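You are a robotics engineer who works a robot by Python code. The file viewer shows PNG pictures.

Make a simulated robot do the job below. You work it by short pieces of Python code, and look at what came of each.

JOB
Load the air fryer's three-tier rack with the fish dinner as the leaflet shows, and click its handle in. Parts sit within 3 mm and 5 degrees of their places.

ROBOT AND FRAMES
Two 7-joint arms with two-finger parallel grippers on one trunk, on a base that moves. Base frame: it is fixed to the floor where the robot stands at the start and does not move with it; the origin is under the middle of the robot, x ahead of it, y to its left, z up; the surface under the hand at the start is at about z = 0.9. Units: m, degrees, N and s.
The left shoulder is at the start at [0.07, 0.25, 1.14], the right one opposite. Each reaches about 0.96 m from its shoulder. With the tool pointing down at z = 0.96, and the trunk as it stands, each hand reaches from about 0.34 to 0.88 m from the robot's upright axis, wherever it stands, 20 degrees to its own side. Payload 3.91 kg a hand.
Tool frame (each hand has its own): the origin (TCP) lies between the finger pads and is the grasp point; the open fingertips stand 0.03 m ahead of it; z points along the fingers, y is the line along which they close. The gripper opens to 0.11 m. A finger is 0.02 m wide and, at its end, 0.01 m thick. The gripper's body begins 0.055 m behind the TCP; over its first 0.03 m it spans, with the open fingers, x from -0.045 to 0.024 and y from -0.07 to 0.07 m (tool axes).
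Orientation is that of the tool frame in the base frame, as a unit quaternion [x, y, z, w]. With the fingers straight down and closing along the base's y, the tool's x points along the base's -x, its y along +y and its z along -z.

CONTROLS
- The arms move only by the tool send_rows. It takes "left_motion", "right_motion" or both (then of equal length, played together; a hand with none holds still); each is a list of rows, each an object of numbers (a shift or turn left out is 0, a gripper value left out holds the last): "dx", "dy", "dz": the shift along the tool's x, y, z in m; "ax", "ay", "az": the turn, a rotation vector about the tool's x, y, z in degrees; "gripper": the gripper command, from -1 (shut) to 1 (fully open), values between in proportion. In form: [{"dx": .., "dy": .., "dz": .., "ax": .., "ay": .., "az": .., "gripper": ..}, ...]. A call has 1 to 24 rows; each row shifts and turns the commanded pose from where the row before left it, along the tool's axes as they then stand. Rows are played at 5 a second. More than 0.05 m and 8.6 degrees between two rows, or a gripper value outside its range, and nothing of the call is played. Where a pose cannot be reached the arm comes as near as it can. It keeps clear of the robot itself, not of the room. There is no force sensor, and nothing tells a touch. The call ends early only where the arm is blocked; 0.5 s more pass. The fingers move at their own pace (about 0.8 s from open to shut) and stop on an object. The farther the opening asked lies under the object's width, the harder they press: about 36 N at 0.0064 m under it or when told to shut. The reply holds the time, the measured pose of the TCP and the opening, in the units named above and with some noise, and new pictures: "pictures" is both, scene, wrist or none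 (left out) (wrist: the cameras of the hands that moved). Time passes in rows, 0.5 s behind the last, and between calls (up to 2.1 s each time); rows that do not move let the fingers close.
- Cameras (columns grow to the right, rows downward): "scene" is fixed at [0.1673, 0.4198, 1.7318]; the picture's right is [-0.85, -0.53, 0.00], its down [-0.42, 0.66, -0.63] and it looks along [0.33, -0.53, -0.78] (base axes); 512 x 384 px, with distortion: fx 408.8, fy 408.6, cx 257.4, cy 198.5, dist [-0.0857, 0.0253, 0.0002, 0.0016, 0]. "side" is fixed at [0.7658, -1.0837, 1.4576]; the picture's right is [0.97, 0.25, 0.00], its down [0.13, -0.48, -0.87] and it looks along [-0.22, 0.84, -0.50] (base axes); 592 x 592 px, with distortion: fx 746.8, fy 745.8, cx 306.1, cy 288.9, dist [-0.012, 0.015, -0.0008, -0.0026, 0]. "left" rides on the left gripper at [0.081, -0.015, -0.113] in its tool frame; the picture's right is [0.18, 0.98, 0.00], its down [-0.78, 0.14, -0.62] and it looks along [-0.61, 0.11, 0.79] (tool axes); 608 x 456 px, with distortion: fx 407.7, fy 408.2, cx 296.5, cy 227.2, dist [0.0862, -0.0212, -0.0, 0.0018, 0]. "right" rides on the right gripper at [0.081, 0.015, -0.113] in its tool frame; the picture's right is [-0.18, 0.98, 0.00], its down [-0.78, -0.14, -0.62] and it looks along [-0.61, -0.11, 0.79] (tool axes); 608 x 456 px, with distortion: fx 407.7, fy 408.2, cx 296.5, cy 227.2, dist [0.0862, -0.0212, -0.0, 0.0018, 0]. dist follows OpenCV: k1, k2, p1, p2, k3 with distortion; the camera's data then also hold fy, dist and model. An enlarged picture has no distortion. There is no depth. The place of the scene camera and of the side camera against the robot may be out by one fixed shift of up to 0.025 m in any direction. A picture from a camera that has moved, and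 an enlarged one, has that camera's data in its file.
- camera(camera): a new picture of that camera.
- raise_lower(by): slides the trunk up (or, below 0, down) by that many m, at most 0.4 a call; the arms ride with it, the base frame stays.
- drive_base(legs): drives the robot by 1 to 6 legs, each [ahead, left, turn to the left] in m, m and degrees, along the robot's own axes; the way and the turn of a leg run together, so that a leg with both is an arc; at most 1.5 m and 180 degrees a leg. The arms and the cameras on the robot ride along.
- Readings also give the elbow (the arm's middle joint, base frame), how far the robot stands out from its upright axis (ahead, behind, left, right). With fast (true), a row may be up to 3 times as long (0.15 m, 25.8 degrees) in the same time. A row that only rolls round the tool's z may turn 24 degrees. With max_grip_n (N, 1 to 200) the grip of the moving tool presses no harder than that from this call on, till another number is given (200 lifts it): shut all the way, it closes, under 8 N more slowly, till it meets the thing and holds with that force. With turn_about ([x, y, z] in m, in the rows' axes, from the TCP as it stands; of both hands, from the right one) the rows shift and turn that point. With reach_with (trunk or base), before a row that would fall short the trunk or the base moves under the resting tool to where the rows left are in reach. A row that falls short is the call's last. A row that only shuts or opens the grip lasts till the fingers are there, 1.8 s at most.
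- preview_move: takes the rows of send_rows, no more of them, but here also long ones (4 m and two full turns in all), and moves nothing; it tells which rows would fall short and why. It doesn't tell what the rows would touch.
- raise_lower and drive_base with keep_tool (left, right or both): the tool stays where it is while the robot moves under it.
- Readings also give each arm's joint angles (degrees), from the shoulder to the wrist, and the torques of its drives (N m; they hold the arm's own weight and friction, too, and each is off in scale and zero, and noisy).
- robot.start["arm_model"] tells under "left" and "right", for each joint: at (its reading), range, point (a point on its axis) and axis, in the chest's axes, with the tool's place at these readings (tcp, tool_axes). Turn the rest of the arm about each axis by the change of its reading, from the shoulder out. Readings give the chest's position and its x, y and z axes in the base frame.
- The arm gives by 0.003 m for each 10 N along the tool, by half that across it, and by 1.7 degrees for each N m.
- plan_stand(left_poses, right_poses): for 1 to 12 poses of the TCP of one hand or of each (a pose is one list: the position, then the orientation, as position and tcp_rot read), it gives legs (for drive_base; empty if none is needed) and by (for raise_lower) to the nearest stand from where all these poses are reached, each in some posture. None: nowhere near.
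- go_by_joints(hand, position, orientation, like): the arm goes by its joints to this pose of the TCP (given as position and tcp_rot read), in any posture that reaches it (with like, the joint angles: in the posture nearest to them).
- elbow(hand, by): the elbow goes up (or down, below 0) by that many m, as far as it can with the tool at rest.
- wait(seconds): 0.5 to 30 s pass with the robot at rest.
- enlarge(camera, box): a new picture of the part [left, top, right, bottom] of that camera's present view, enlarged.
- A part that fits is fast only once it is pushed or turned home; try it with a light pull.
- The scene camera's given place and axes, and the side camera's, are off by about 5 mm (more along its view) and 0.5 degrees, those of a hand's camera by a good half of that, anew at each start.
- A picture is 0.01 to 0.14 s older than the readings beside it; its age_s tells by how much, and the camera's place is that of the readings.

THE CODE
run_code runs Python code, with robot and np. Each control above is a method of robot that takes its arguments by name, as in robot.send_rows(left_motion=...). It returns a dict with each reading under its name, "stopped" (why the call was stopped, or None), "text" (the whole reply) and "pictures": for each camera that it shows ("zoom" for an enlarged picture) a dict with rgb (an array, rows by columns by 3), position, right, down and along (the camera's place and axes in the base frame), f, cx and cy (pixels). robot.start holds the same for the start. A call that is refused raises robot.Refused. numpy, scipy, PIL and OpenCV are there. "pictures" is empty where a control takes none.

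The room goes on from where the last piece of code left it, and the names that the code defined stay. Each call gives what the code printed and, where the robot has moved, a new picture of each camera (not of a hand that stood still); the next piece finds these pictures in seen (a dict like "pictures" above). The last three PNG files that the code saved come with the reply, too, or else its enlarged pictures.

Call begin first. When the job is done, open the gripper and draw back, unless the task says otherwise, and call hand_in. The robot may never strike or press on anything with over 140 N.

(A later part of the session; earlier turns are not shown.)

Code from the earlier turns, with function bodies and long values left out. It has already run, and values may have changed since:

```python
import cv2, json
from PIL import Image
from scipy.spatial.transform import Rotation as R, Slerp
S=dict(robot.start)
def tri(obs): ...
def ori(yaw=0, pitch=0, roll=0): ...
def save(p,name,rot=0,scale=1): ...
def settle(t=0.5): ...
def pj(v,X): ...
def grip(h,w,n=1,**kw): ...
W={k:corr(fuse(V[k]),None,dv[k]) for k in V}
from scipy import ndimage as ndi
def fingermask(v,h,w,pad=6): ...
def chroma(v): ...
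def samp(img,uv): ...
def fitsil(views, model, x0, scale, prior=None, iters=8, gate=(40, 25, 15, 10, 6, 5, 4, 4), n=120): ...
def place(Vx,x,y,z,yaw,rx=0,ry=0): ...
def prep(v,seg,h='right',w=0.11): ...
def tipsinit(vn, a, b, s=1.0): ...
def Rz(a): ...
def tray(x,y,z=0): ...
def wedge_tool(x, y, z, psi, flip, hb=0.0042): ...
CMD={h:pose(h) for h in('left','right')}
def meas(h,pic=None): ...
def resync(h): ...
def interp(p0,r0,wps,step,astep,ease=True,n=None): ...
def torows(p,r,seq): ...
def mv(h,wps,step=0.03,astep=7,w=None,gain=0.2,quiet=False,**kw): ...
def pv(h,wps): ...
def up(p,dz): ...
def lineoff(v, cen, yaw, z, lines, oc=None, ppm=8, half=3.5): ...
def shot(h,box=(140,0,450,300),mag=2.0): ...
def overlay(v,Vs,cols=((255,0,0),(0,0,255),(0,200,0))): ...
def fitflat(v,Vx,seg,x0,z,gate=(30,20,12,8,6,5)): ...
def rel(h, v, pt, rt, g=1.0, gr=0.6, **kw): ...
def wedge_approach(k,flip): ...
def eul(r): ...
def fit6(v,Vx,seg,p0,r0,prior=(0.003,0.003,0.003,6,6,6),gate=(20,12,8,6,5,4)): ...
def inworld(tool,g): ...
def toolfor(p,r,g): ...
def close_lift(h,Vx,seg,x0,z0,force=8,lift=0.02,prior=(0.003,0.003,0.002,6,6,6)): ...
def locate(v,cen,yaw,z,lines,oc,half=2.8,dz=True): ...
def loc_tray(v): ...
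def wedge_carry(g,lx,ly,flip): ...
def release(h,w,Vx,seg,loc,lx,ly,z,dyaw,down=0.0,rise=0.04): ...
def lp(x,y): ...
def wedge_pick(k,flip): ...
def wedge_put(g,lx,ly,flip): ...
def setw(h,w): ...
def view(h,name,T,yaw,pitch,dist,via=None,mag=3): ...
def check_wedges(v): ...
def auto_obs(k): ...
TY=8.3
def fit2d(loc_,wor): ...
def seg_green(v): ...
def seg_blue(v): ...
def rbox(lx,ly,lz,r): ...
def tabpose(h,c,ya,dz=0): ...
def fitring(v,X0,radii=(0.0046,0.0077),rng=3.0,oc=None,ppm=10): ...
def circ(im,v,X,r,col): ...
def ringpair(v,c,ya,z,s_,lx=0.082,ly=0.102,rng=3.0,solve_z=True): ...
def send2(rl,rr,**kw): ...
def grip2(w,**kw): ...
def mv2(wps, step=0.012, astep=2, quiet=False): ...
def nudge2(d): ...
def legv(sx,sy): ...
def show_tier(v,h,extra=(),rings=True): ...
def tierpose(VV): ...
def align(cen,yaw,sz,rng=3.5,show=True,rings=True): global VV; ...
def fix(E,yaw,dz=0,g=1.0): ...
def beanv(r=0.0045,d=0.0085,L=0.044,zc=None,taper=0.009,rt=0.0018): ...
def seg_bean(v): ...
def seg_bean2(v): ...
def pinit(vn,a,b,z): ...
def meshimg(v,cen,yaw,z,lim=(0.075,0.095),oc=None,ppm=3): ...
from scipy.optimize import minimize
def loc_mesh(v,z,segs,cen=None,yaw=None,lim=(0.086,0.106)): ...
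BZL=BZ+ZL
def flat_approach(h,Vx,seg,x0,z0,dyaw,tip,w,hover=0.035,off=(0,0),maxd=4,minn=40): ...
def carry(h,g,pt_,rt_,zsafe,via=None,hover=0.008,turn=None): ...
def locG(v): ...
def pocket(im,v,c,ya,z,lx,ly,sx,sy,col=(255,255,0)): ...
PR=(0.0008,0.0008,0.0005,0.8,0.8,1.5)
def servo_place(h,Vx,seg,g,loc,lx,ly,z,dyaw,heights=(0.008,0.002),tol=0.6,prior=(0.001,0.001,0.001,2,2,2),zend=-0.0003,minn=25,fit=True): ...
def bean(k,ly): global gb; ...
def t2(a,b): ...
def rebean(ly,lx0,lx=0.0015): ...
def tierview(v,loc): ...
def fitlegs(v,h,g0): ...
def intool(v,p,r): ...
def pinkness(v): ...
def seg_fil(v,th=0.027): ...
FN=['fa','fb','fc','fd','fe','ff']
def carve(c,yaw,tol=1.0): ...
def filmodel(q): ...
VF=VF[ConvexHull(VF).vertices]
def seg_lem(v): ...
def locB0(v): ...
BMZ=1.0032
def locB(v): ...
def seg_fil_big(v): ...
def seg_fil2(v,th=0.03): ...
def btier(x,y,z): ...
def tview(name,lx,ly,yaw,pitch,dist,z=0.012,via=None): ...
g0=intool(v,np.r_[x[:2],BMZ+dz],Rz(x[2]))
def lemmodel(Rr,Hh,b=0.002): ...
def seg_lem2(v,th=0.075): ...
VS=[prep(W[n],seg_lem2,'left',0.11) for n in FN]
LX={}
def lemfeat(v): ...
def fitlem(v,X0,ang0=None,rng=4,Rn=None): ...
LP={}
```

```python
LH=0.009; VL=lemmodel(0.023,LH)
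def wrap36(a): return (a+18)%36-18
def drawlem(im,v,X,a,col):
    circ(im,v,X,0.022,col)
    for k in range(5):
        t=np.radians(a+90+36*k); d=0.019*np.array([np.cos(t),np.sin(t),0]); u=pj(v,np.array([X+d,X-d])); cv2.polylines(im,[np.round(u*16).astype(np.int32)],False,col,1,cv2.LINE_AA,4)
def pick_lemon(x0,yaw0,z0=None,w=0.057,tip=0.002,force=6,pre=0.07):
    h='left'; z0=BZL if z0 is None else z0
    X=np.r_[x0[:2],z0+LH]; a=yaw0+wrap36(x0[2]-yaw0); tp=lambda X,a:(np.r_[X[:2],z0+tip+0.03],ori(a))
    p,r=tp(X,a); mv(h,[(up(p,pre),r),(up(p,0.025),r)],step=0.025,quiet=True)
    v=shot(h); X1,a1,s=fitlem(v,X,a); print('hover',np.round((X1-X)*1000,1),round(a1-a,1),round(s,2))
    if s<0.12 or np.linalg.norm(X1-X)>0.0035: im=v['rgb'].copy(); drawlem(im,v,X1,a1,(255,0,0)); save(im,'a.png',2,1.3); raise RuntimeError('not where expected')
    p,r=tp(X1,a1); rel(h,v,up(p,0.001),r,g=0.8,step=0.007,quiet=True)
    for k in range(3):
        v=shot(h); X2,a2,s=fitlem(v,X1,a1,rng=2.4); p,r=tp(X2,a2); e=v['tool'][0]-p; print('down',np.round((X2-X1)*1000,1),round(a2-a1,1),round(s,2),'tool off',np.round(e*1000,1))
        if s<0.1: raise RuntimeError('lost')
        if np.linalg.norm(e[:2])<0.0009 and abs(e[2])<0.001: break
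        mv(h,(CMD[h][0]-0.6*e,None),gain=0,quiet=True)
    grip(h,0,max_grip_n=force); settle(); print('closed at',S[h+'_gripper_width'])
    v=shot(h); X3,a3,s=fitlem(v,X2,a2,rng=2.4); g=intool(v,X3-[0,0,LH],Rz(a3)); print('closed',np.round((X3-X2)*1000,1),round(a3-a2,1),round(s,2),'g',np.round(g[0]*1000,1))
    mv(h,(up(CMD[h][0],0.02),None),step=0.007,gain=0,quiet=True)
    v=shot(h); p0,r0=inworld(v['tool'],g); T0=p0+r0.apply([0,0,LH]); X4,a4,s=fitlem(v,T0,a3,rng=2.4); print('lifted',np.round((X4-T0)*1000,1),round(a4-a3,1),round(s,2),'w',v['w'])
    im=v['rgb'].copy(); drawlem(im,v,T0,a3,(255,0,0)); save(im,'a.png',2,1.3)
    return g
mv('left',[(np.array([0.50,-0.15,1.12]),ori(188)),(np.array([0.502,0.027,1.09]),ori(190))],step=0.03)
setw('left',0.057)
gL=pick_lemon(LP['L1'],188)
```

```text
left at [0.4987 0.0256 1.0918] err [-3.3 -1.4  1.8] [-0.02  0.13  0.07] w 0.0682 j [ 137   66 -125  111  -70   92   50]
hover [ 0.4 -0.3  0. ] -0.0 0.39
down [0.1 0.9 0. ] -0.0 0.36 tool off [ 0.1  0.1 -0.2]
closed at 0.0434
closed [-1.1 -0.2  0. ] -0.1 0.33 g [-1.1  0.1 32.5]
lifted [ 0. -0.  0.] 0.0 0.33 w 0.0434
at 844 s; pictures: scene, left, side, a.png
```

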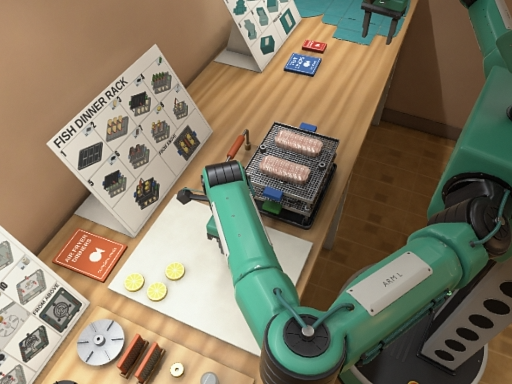

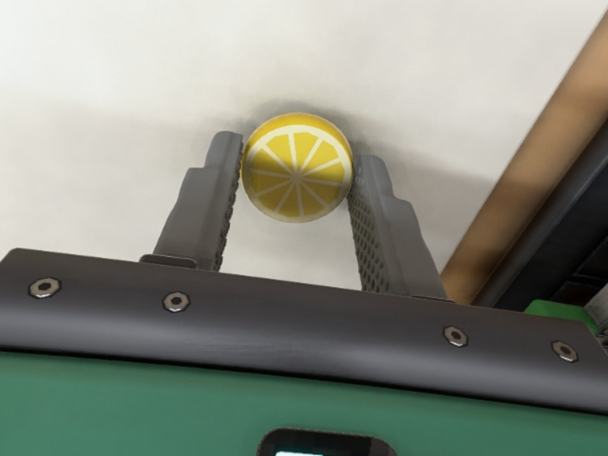

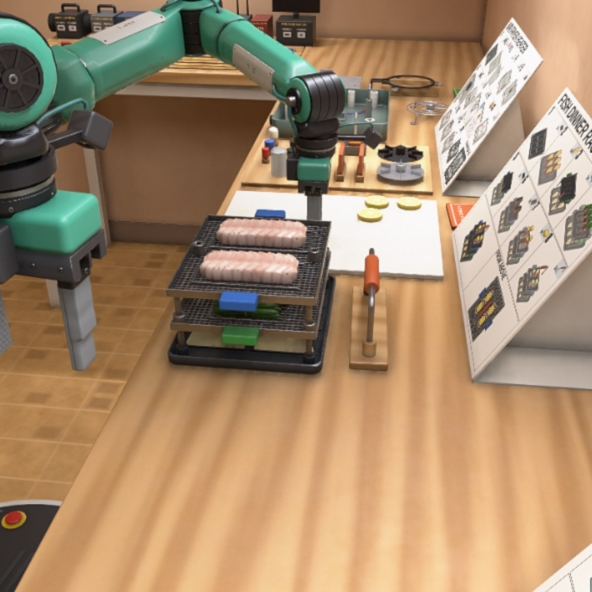

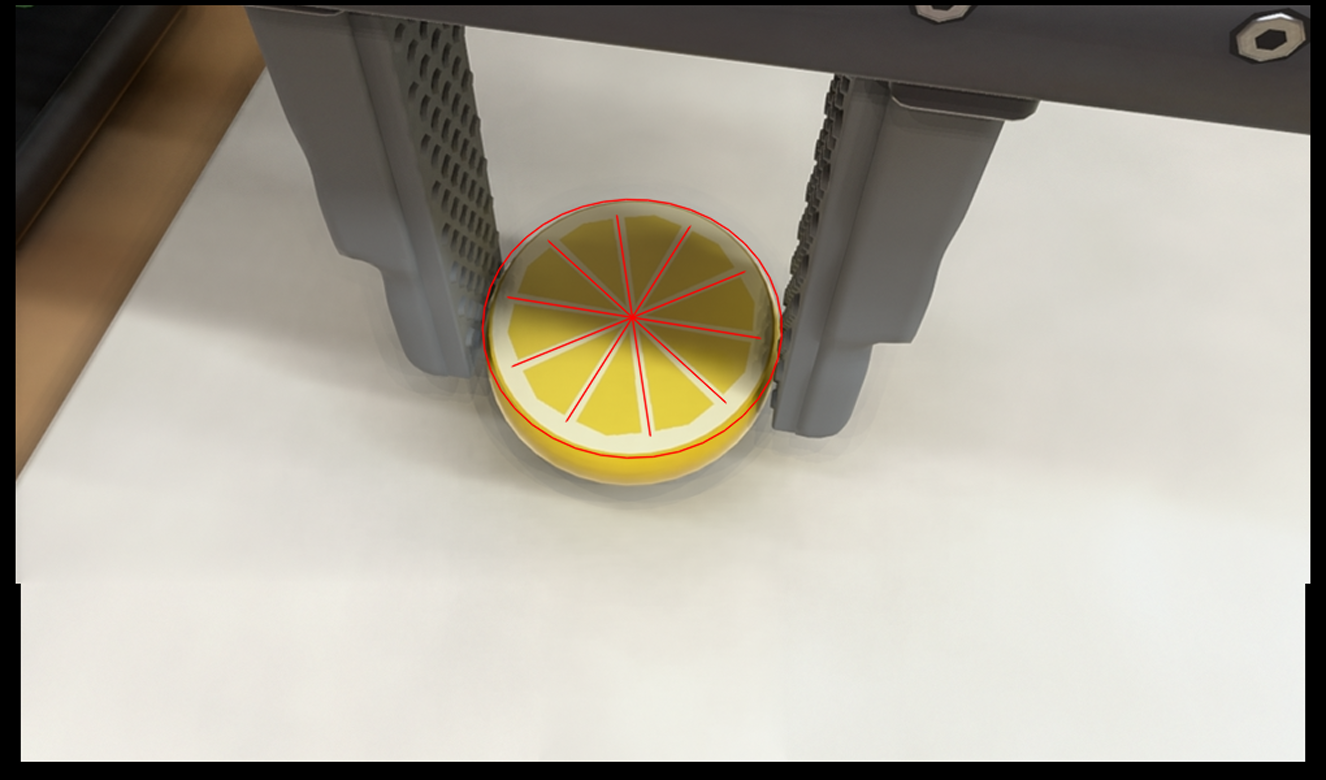

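```python
FT_=0.024
def lemerr(g,lx,ly,show=None):
    v=shot('left'); p0,r0=inworld(v['tool'],g); T0=p0+r0.apply([0,0,LH]); a0=np.degrees(np.arctan2(*r0.apply([1,0,0])[1::-1]))
    X,a,s=fitlem(v,T0,a0,rng=1.6); c,ya,dz,li=locB(v); Tt=np.r_[c,BMZ+dz+FT_+LH]+Rz(ya).apply([lx,ly,0])
    e=Rz(-ya).apply(X-Tt)*1000; ea=wrap36(a-ya); print('off',np.round(e,1),round(ea,1),'inhand',np.round((X-T0)*1000,1)[:2],round(s,2),'loc',li[0],li[1],li[2],'z err',round((v['tool'][0]-CMD['left'][0])[2]*1000,1))
    if show: im=v['rgb'].copy(); drawlem(im,v,Tt,ya,(0,0,255)); save(im,show,2,1.3)
    if s<0.1 or li[1]<0.15: raise RuntimeError('poor fit')
    return e,ea,ya
def lem_down(g,lx,ly,hs=(0.003,)):
    e,ea,ya=lemerr(g,lx,ly); gl=0.8
    for hh in hs:
        for k in range(4):
            d=Rz(ya).apply([-gl*e[0]/1000,-gl*e[1]/1000,0]); d[2]=(hh-e[2]/1000)*(1 if k==0 else 0.5)
            mv('left',(CMD['left'][0]+d,Rz(-ea*gl)*CMD['left'][1]),step=0.004,gain=0,quiet=True); gl=0.5
            e,ea,ya=lemerr(g,lx,ly,'a.png')
            if np.linalg.norm(e[:2])<0.6: break
    return e
carry('left',gL,btier(-0.0275,-0.05,BMZ+FT_),Rz(188.35),1.06,hover=0.012)
e=lem_down(gL,-0.0275,-0.05)
```

```text
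left at [ 0.468  -0.2765  1.0918] err [-0.1  0.5 -0.6] [-0.02 -0.14  0.01] w 0.0434 j [ 126   30 -108  115  -62   79   86]
left at [ 0.4693 -0.2758  1.0694] err [ 1.3  1.2 -2.3] [ 0.02 -0.09  0.09] w 0.0434 j [ 124   30 -110  116  -64   77   86]
off [ 0.6  1.  10.4] 0.1 inhand [ 0. -0.] 0.36 loc [ 0.77 -0.14  0.03 -0.42] 0.4 6028 z err -1.6
off [-0.3  1.2  3.9] 0.1 inhand [ 0. -0.] 0.35 loc [ 0.52 -0.29  0.01 -1.  ] 0.38 6233 z err -1.3
off [0.8 0.1 3.2] 0.1 inhand [ 0. -0.] 0.35 loc [ 0.81 -0.05  0.03 -0.1 ] 0.38 6395 z err -0.6
off [-0.3  0.   3.5] 0.1 inhand [ 0. -0.] 0.35 loc [ 0.3  -0.2   0.08 -0.67] 0.38 6254 z err -0.8
at 856 s; pictures: scene, left, side, a.png
```

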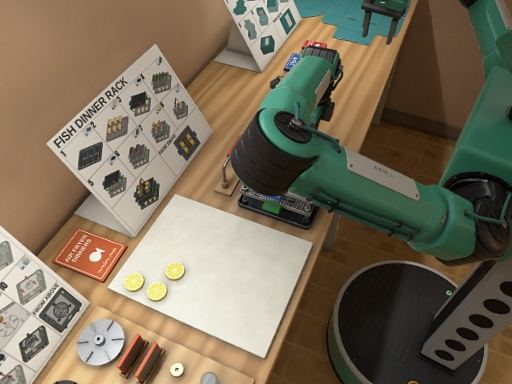

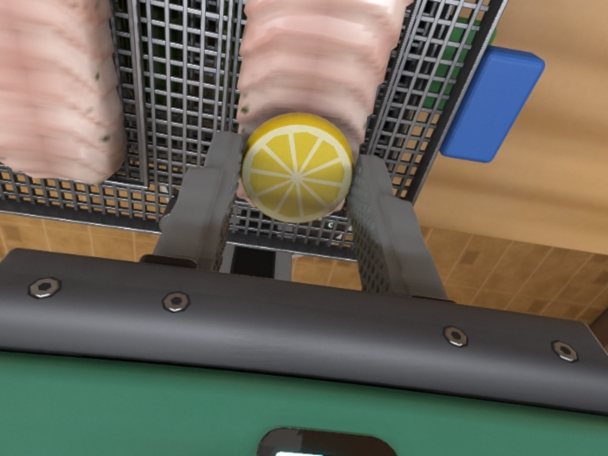

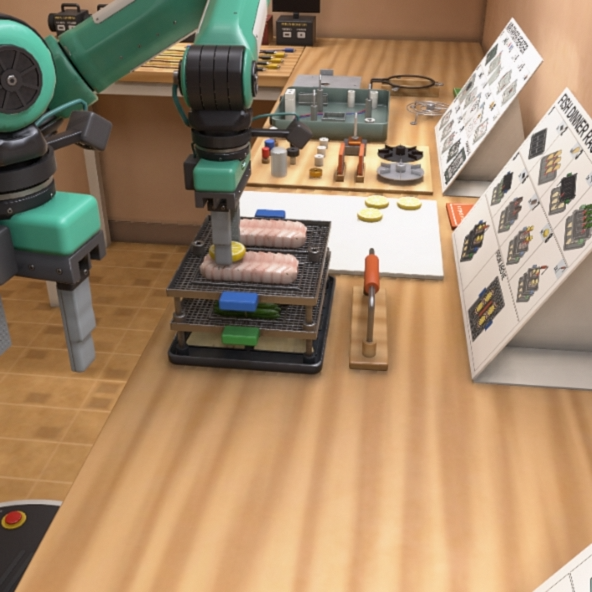

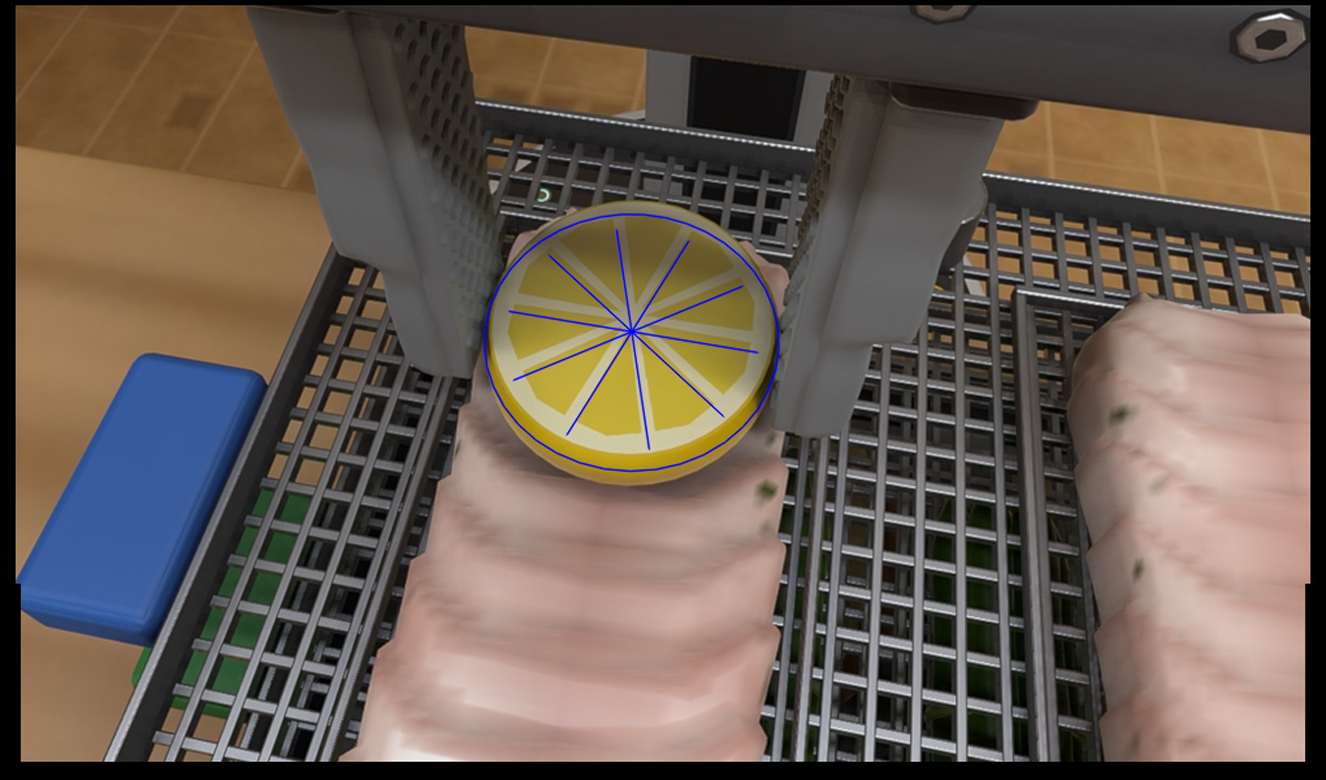

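```python
for dz in(-0.002,-0.0015,-0.001):
    mv('left',(up(CMD['left'][0],dz),None),gain=0,quiet=True); e,ea,ya=lemerr(gL,-0.0275,-0.05,'a.png')
```

```text
off [-0.7 -0.5  1.9] 0.1 inhand [ 0. -0.] 0.35 loc [ 0.52  0.25  0.01 -0.68] 0.38 6318 z err -0.4
off [-0.6 -0.5 -0.3] 0.1 inhand [ 0. -0.] 0.35 loc [-0.8  -1.13  0.02 -0.89] 0.37 6167 z err -1.3
off [-0.6 -0.5 -0.2] 0.1 inhand [ 0. -0.] 0.35 loc [-0.8  -1.15  0.02 -0.97] 0.38 6174 z err -0.3
at 859 s; pictures: scene, left, side, a.png
```

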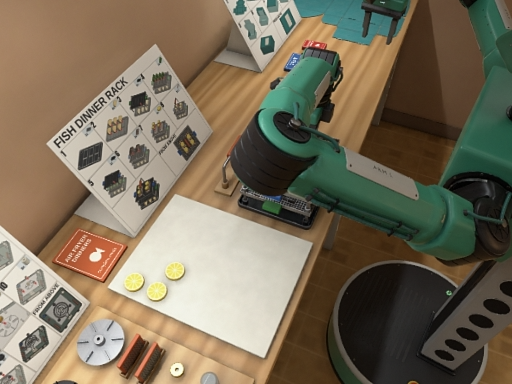

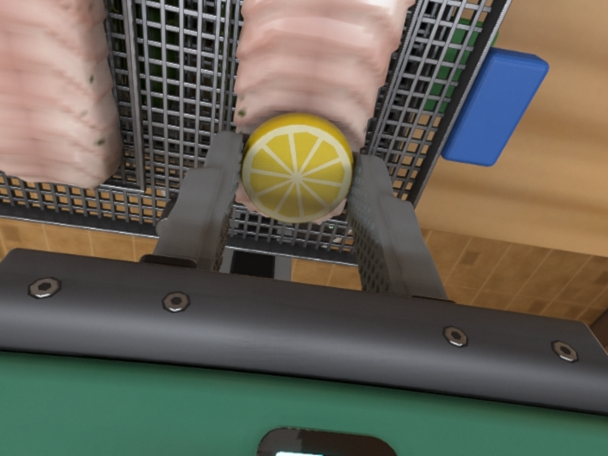

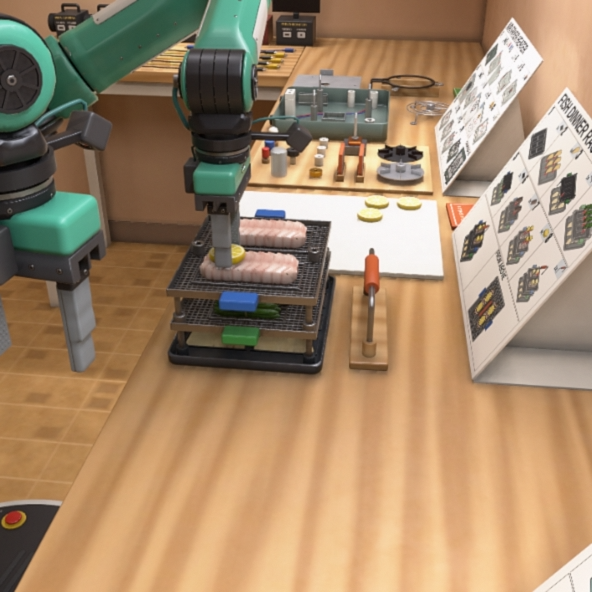

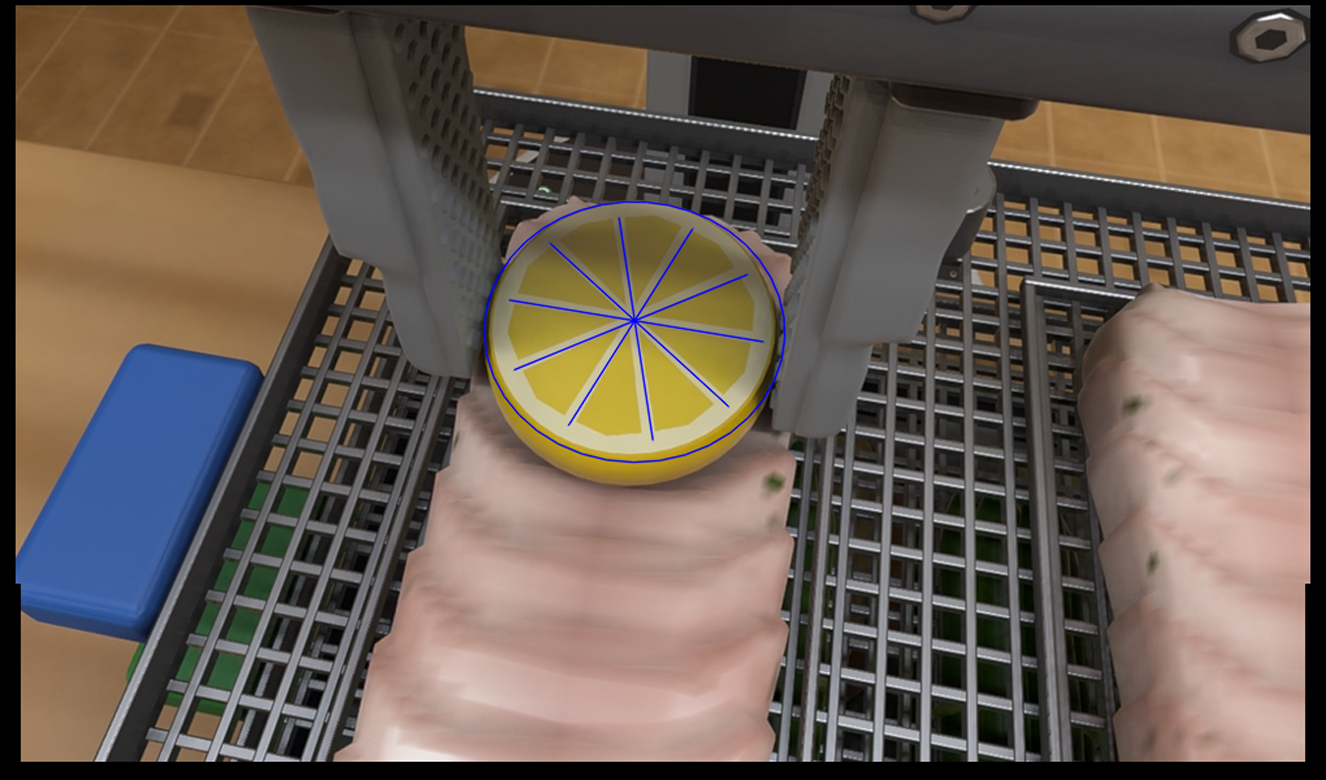

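```python
def lem_release(lx,ly,w=0.057):
    grip('left',w); settle()
    mv('left',(up(CMD['left'][0],0.04),None),step=0.008,gain=0,quiet=True)
    v=shot('left'); c,ya,dz,li=locB(v); Tt=np.r_[c,BMZ+dz+FT_+LH]+Rz(ya).apply([lx,ly,0]); X,a,s=fitlem(v,Tt,ya,rng=4)
    print('PLACED',np.round(Rz(-ya).apply(X-Tt)*1000,1)[:2],round(wrap36(a-ya),1),round(s,2),li)
    im=v['rgb'].copy(); drawlem(im,v,Tt,ya,(0,0,255)); save(im,'b.png',2,1.3)
lem_release(-0.028,-0.05)
```

```text
PLACED [ 0.1 -0.5] 0.0 0.4 (array([ 0.31, -0.44,  0.07, -0.1 ]), np.float64(0.4), 7538)
at 863 s; pictures: scene, left, side, b.png
```

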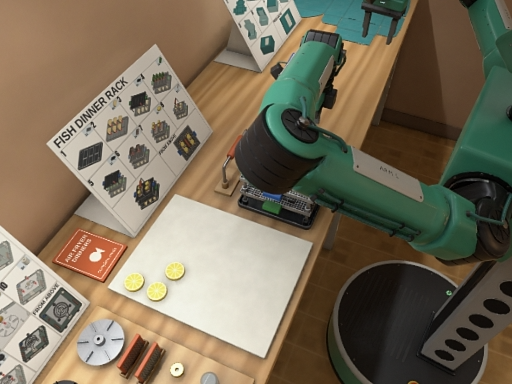

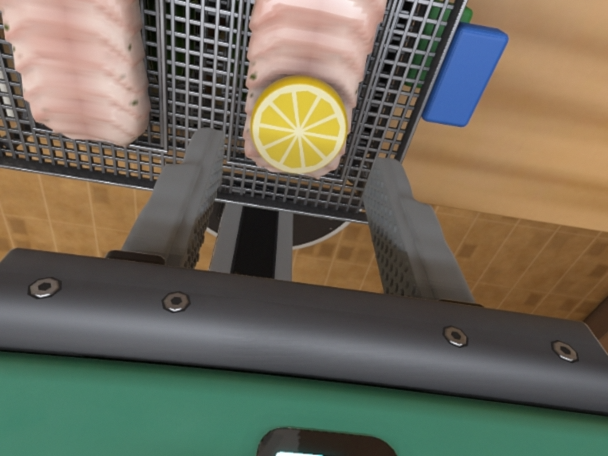

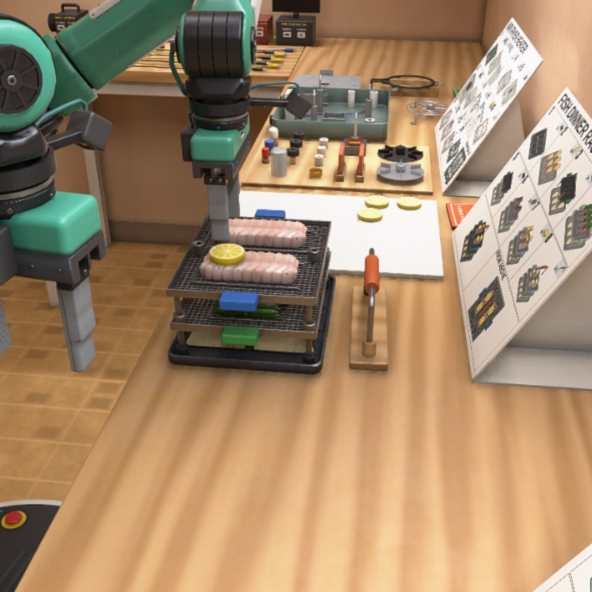

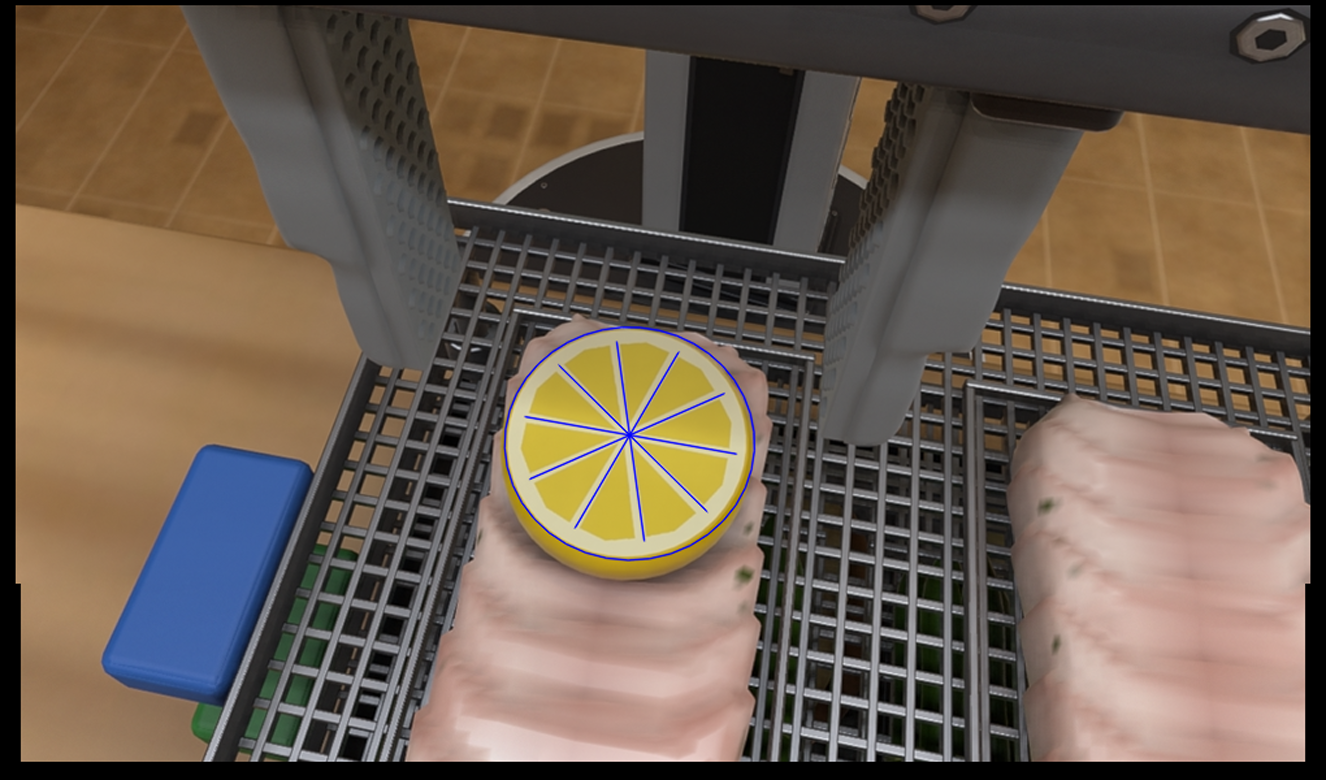

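```python
def lem_place(g,lx,ly,bx=0.0):
    carry('left',g,btier(lx+bx,ly,BMZ+FT_),Rz(188.35),1.065,hover=0.012)
    e=lem_down(g,lx+bx,ly,hs=(0.002,))
    mv('left',(up(CMD['left'][0],-e[2]/1000-0.0006),None),gain=0,quiet=True); e,ea,ya=lemerr(g,lx+bx,ly,'a.png')
    if e[2]>0.4: mv('left',(up(CMD['left'][0],-e[2]/1000-0.0004),None),gain=0,quiet=True); e,ea,ya=lemerr(g,lx+bx,ly,'a.png')
    if np.linalg.norm(e[:2])>1.6 or e[2]>1.2: raise RuntimeError('not placed well')
    lem_release(lx,ly)
mv('left',[(np.array([0.48,-0.22,1.13]),ori(188)),(np.array([0.54,0.0,1.12]),ori(205)),(np.r_[LP['L2'][:2],1.06],ori(224.5))],step=0.03)
gL=pick_lemon(LP['L2'],224.5)
save(Image.open('a.png').convert('RGB').__array__(),'c.png')
lem_place(gL,0.028,-0.05,0.0005)
```

```text
left at [0.5781 0.1452 1.0584] err [ 0.9 -1.3 -1.6] [ 0.03  0.03 -0.18] w 0.0573 j [ 126   66 -122   90  -77   92   64]
hover [ 0.  -0.7  0. ] 0.0 0.42
down [-0.1  0.9  0. ] 0.0 0.44 tool off [ 0.3  1.1 -0.2]
down [-0.1  0.9  0. ] 0.0 0.44 tool off [ 0.4  1.1 -0.1]
down [-0.8  0.6  0. ] 0.0 0.44 tool off [0.6 0.1 0.8]
closed at 0.0426
closed [ 0.5 -0.2  0. ] 0.5 0.42 g [-0.   0.2 32.6]
lifted [ 0. -0.  0.] 0.0 0.42 w 0.0429
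Traceback (most recent call last):
  File "code109", line 10, in <module>
    save(Image.open('a.png').convert('RGB').__array__(),'c.png')
         ^^^^^^^^^^^^^^^^^^^^^^^^^^^^^^^^^^^^^^^^^^^^
AttributeError: 'Image' object has no attribute '__array__'
at 877 s; pictures: scene, left, side, a.png
```

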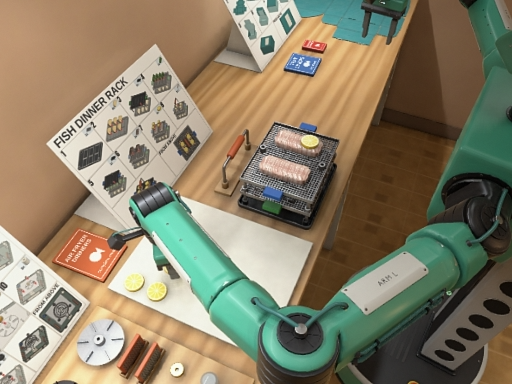

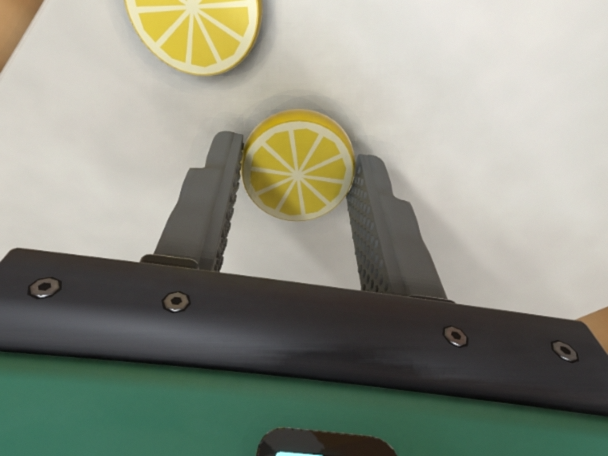

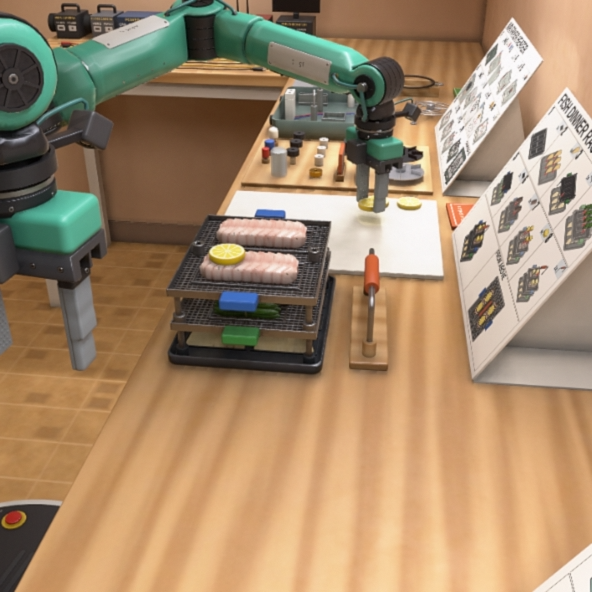

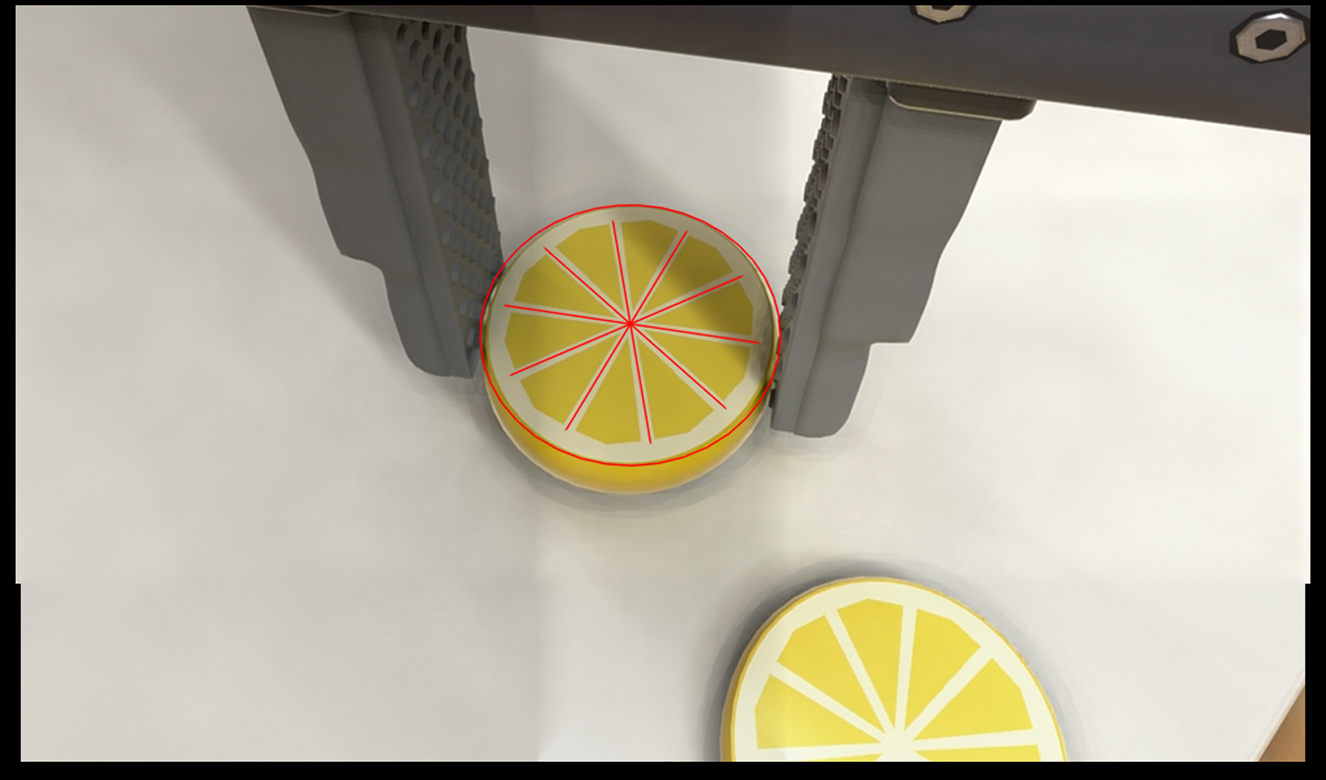

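```python
lem_place(gL,0.028,-0.05,0.0005)
```

```text
left at [ 0.5244 -0.2704  1.0963] err [ 2.  -1.5 -1.3] [-0.03 -0.07  0.27] w 0.0429 j [ 120   30 -105  105  -65   84   79]
left at [ 0.5233 -0.2677  1.0701] err [ 1.   1.2 -1.7] [ 0.07 -0.03  0.28] w 0.0429 j [ 119   30 -106  107  -67   82   80]
off [ 0.2  0.7 11.1] 0.4 inhand [ 0. -0.] 0.35 loc [ 1.06  0.45 -0.04 -0.79] 0.41 6410 z err -1.3
off [1.1 0.8 2.8] -0.1 inhand [ 0. -0.] 0.35 loc [ 1.04 -0.81  0.06 -1.34] 0.39 6417 z err -1.1
off [1.1 0.8 2.9] -0.2 inhand [ 0. -0.] 0.35 loc [ 1.02 -0.81  0.08 -1.37] 0.38 6414 z err -0.6
off [-0.2 -0.2  2.1] -0.1 inhand [ 0. -0.] 0.35 loc [-0.27 -0.03  0.   -0.87] 0.41 6592 z err -0.5
off [-0.5 -0.7 -0.6] -0.1 inhand [ 0. -0.] 0.35 loc [ 0.71 -1.12  0.03 -0.25] 0.38 6488 z err 0.1
PLACED [ 0.6 -0.4] -0.2 0.4 (array([ 0.51,  0.76, -0.06, -0.46]), np.float64(0.39), 9105)
at 895 s; pictures: scene, left, side, a.png, b.png
```

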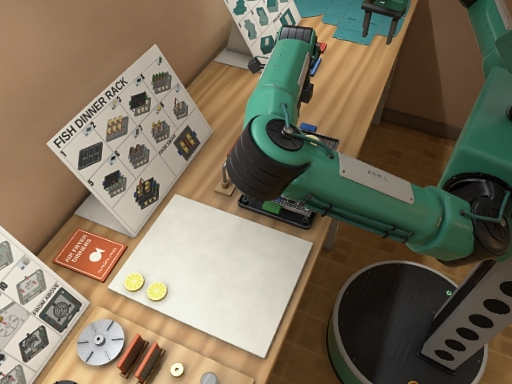

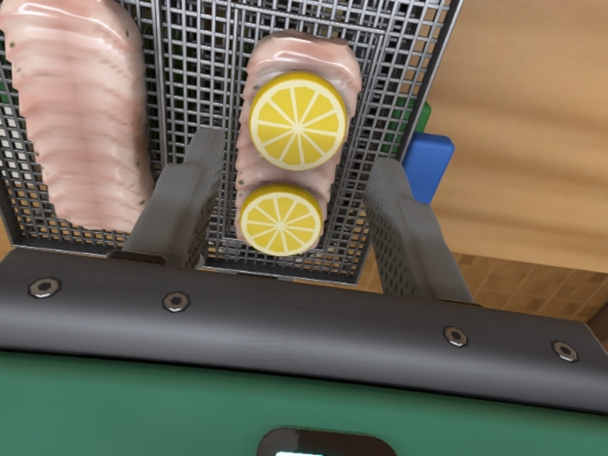

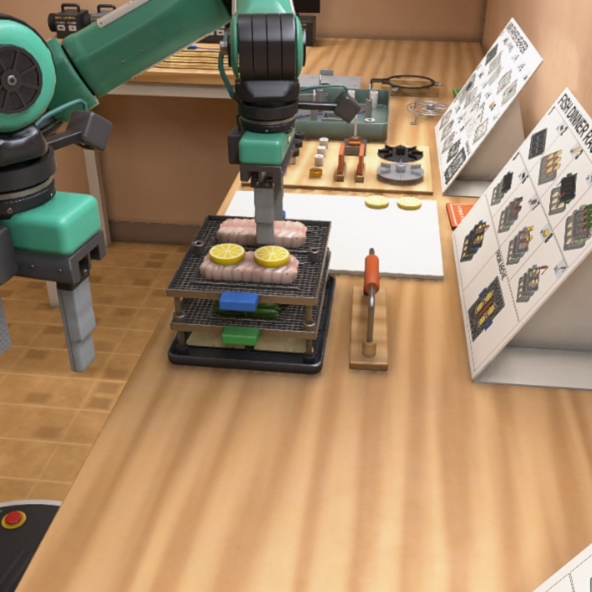

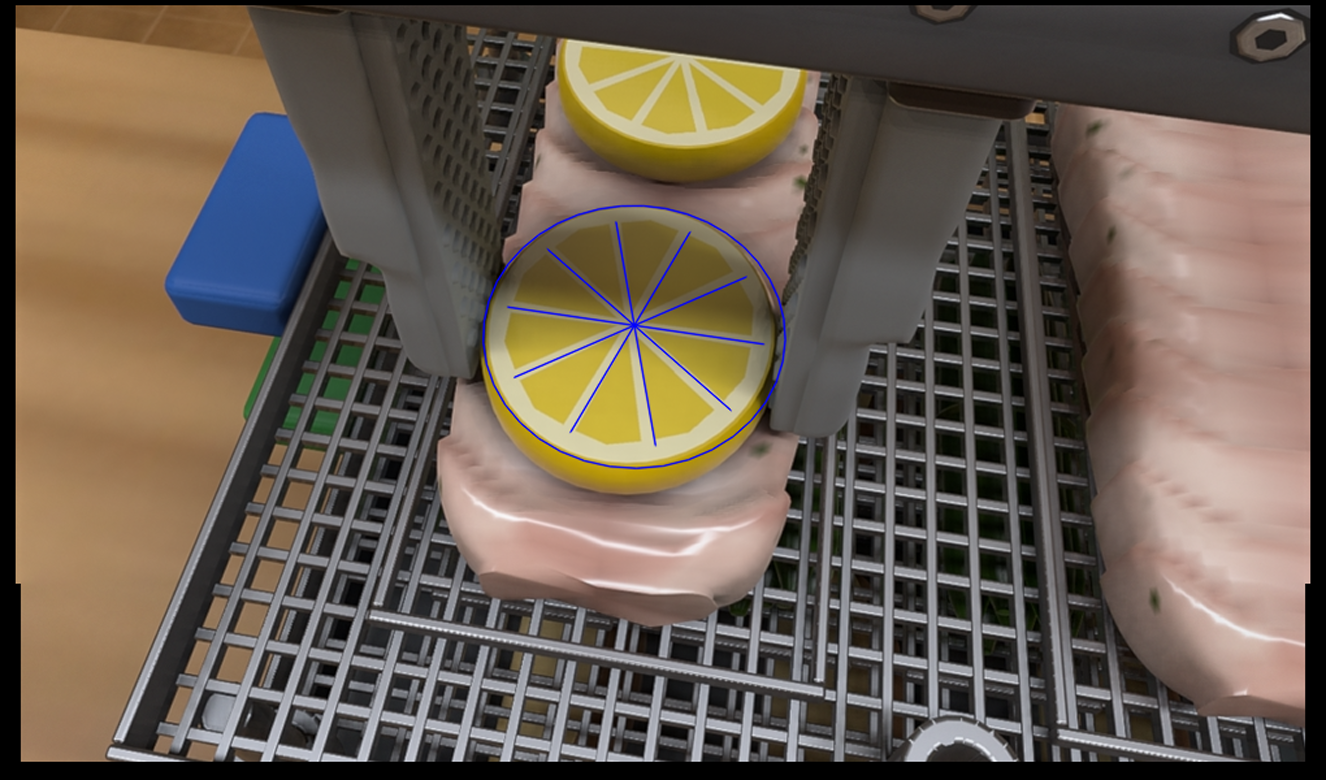

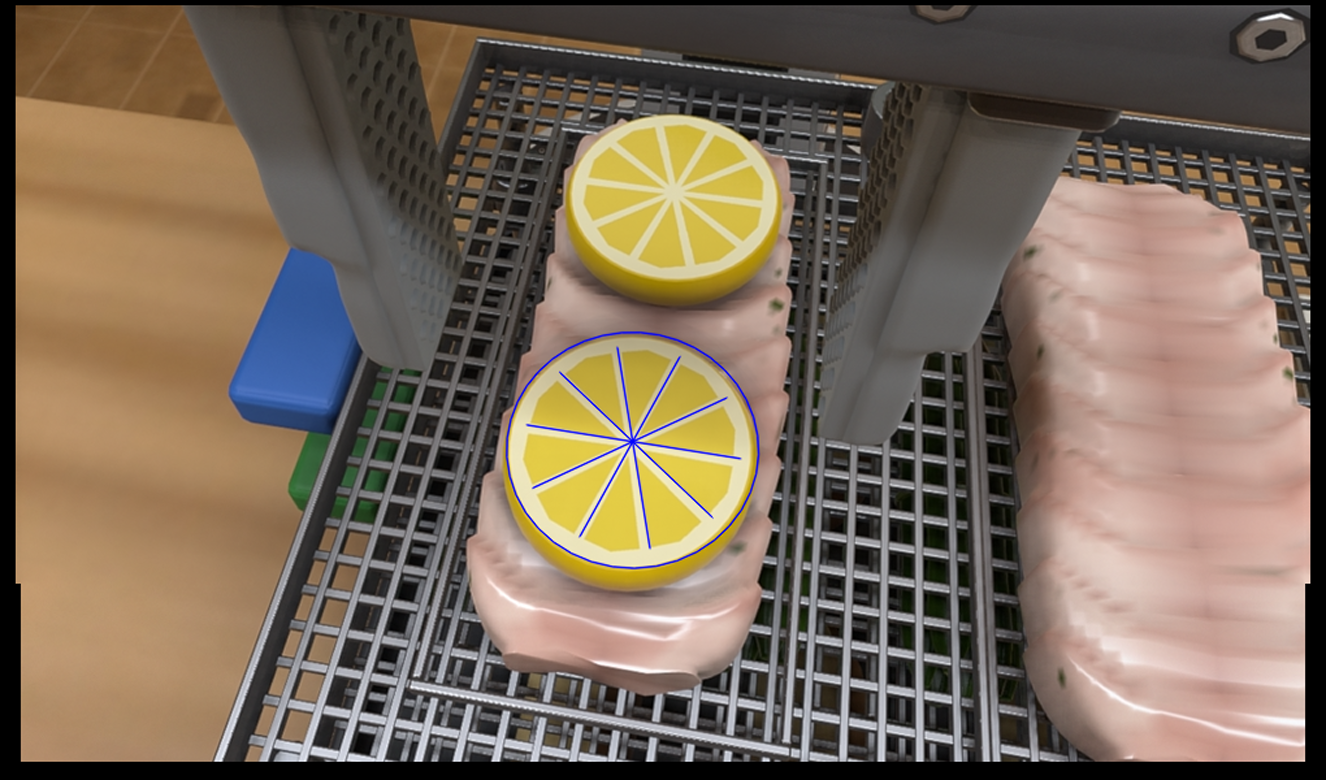

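```python
mv('left',[(np.array([0.52,-0.22,1.13]),ori(188)),(np.array([0.55,0.0,1.12]),ori(195)),(np.r_[LP['L3'][:2],1.07],ori(202.4))],step=0.03)
gL=pick_lemon(LP['L3'],202.4)
save(np.array(Image.open('a.png').convert('RGB')),'c.png')
lem_place(gL,-0.028,0.05,0.0002)
```

```text
left at [0.5784 0.2076 1.0702] err [-0.5 -0.5  0.2] [ 0.28  0.05 -0.06] w 0.0564 j [ 121   69 -114   82  -81   97   34]
hover [ 0.1 -1.   0. ] -0.0 0.38
down [-0.   1.1  0. ] 0.0 0.39 tool off [-0.2 -0.2  0.6]
closed at 0.0429
closed [ 0.4 -1.5  0. ] 0.1 0.38 g [ 0.2  0.1 33. ]
lifted [ 0. -0.  0.] -0.0 0.37 w 0.0429
left at [ 0.4544 -0.1784  1.0956] err [ 2.5  0.  -2.5] [ 0.01 -0.03  0.28] w 0.0429 j [ 125   46 -106  121  -65   86   80]
left at [ 0.4526 -0.177   1.0717] err [ 0.7  1.4 -0.6] [-0.02 -0.04  0.27] w 0.0429 j [ 123   46 -108  123  -68   84   81]
off [ 0.3  1.1 12.1] 0.1 inhand [0. 0.] 0.37 loc [ 0.77  0.1   0.14 -0.6 ] 0.42 6450 z err -0.4
off [0.2 0.3 1.8] -0.3 inhand [0. 0.] 0.37 loc [ 0.63 -0.61  0.14 -1.47] 0.39 6583 z err -1.4
off [-0.5  1.1  0. ] -0.3 inhand [0. 0.] 0.37 loc [ 0.93  0.33  0.13 -1.06] 0.39 6503 z err -0.4
PLACED [0.  0.8] -0.2 0.4 (array([-0.28,  0.1 ,  0.07, -0.36]), np.float64(0.39), 8165)
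at 925 s; pictures: scene, left, side, c.png, a.png, b.png
```

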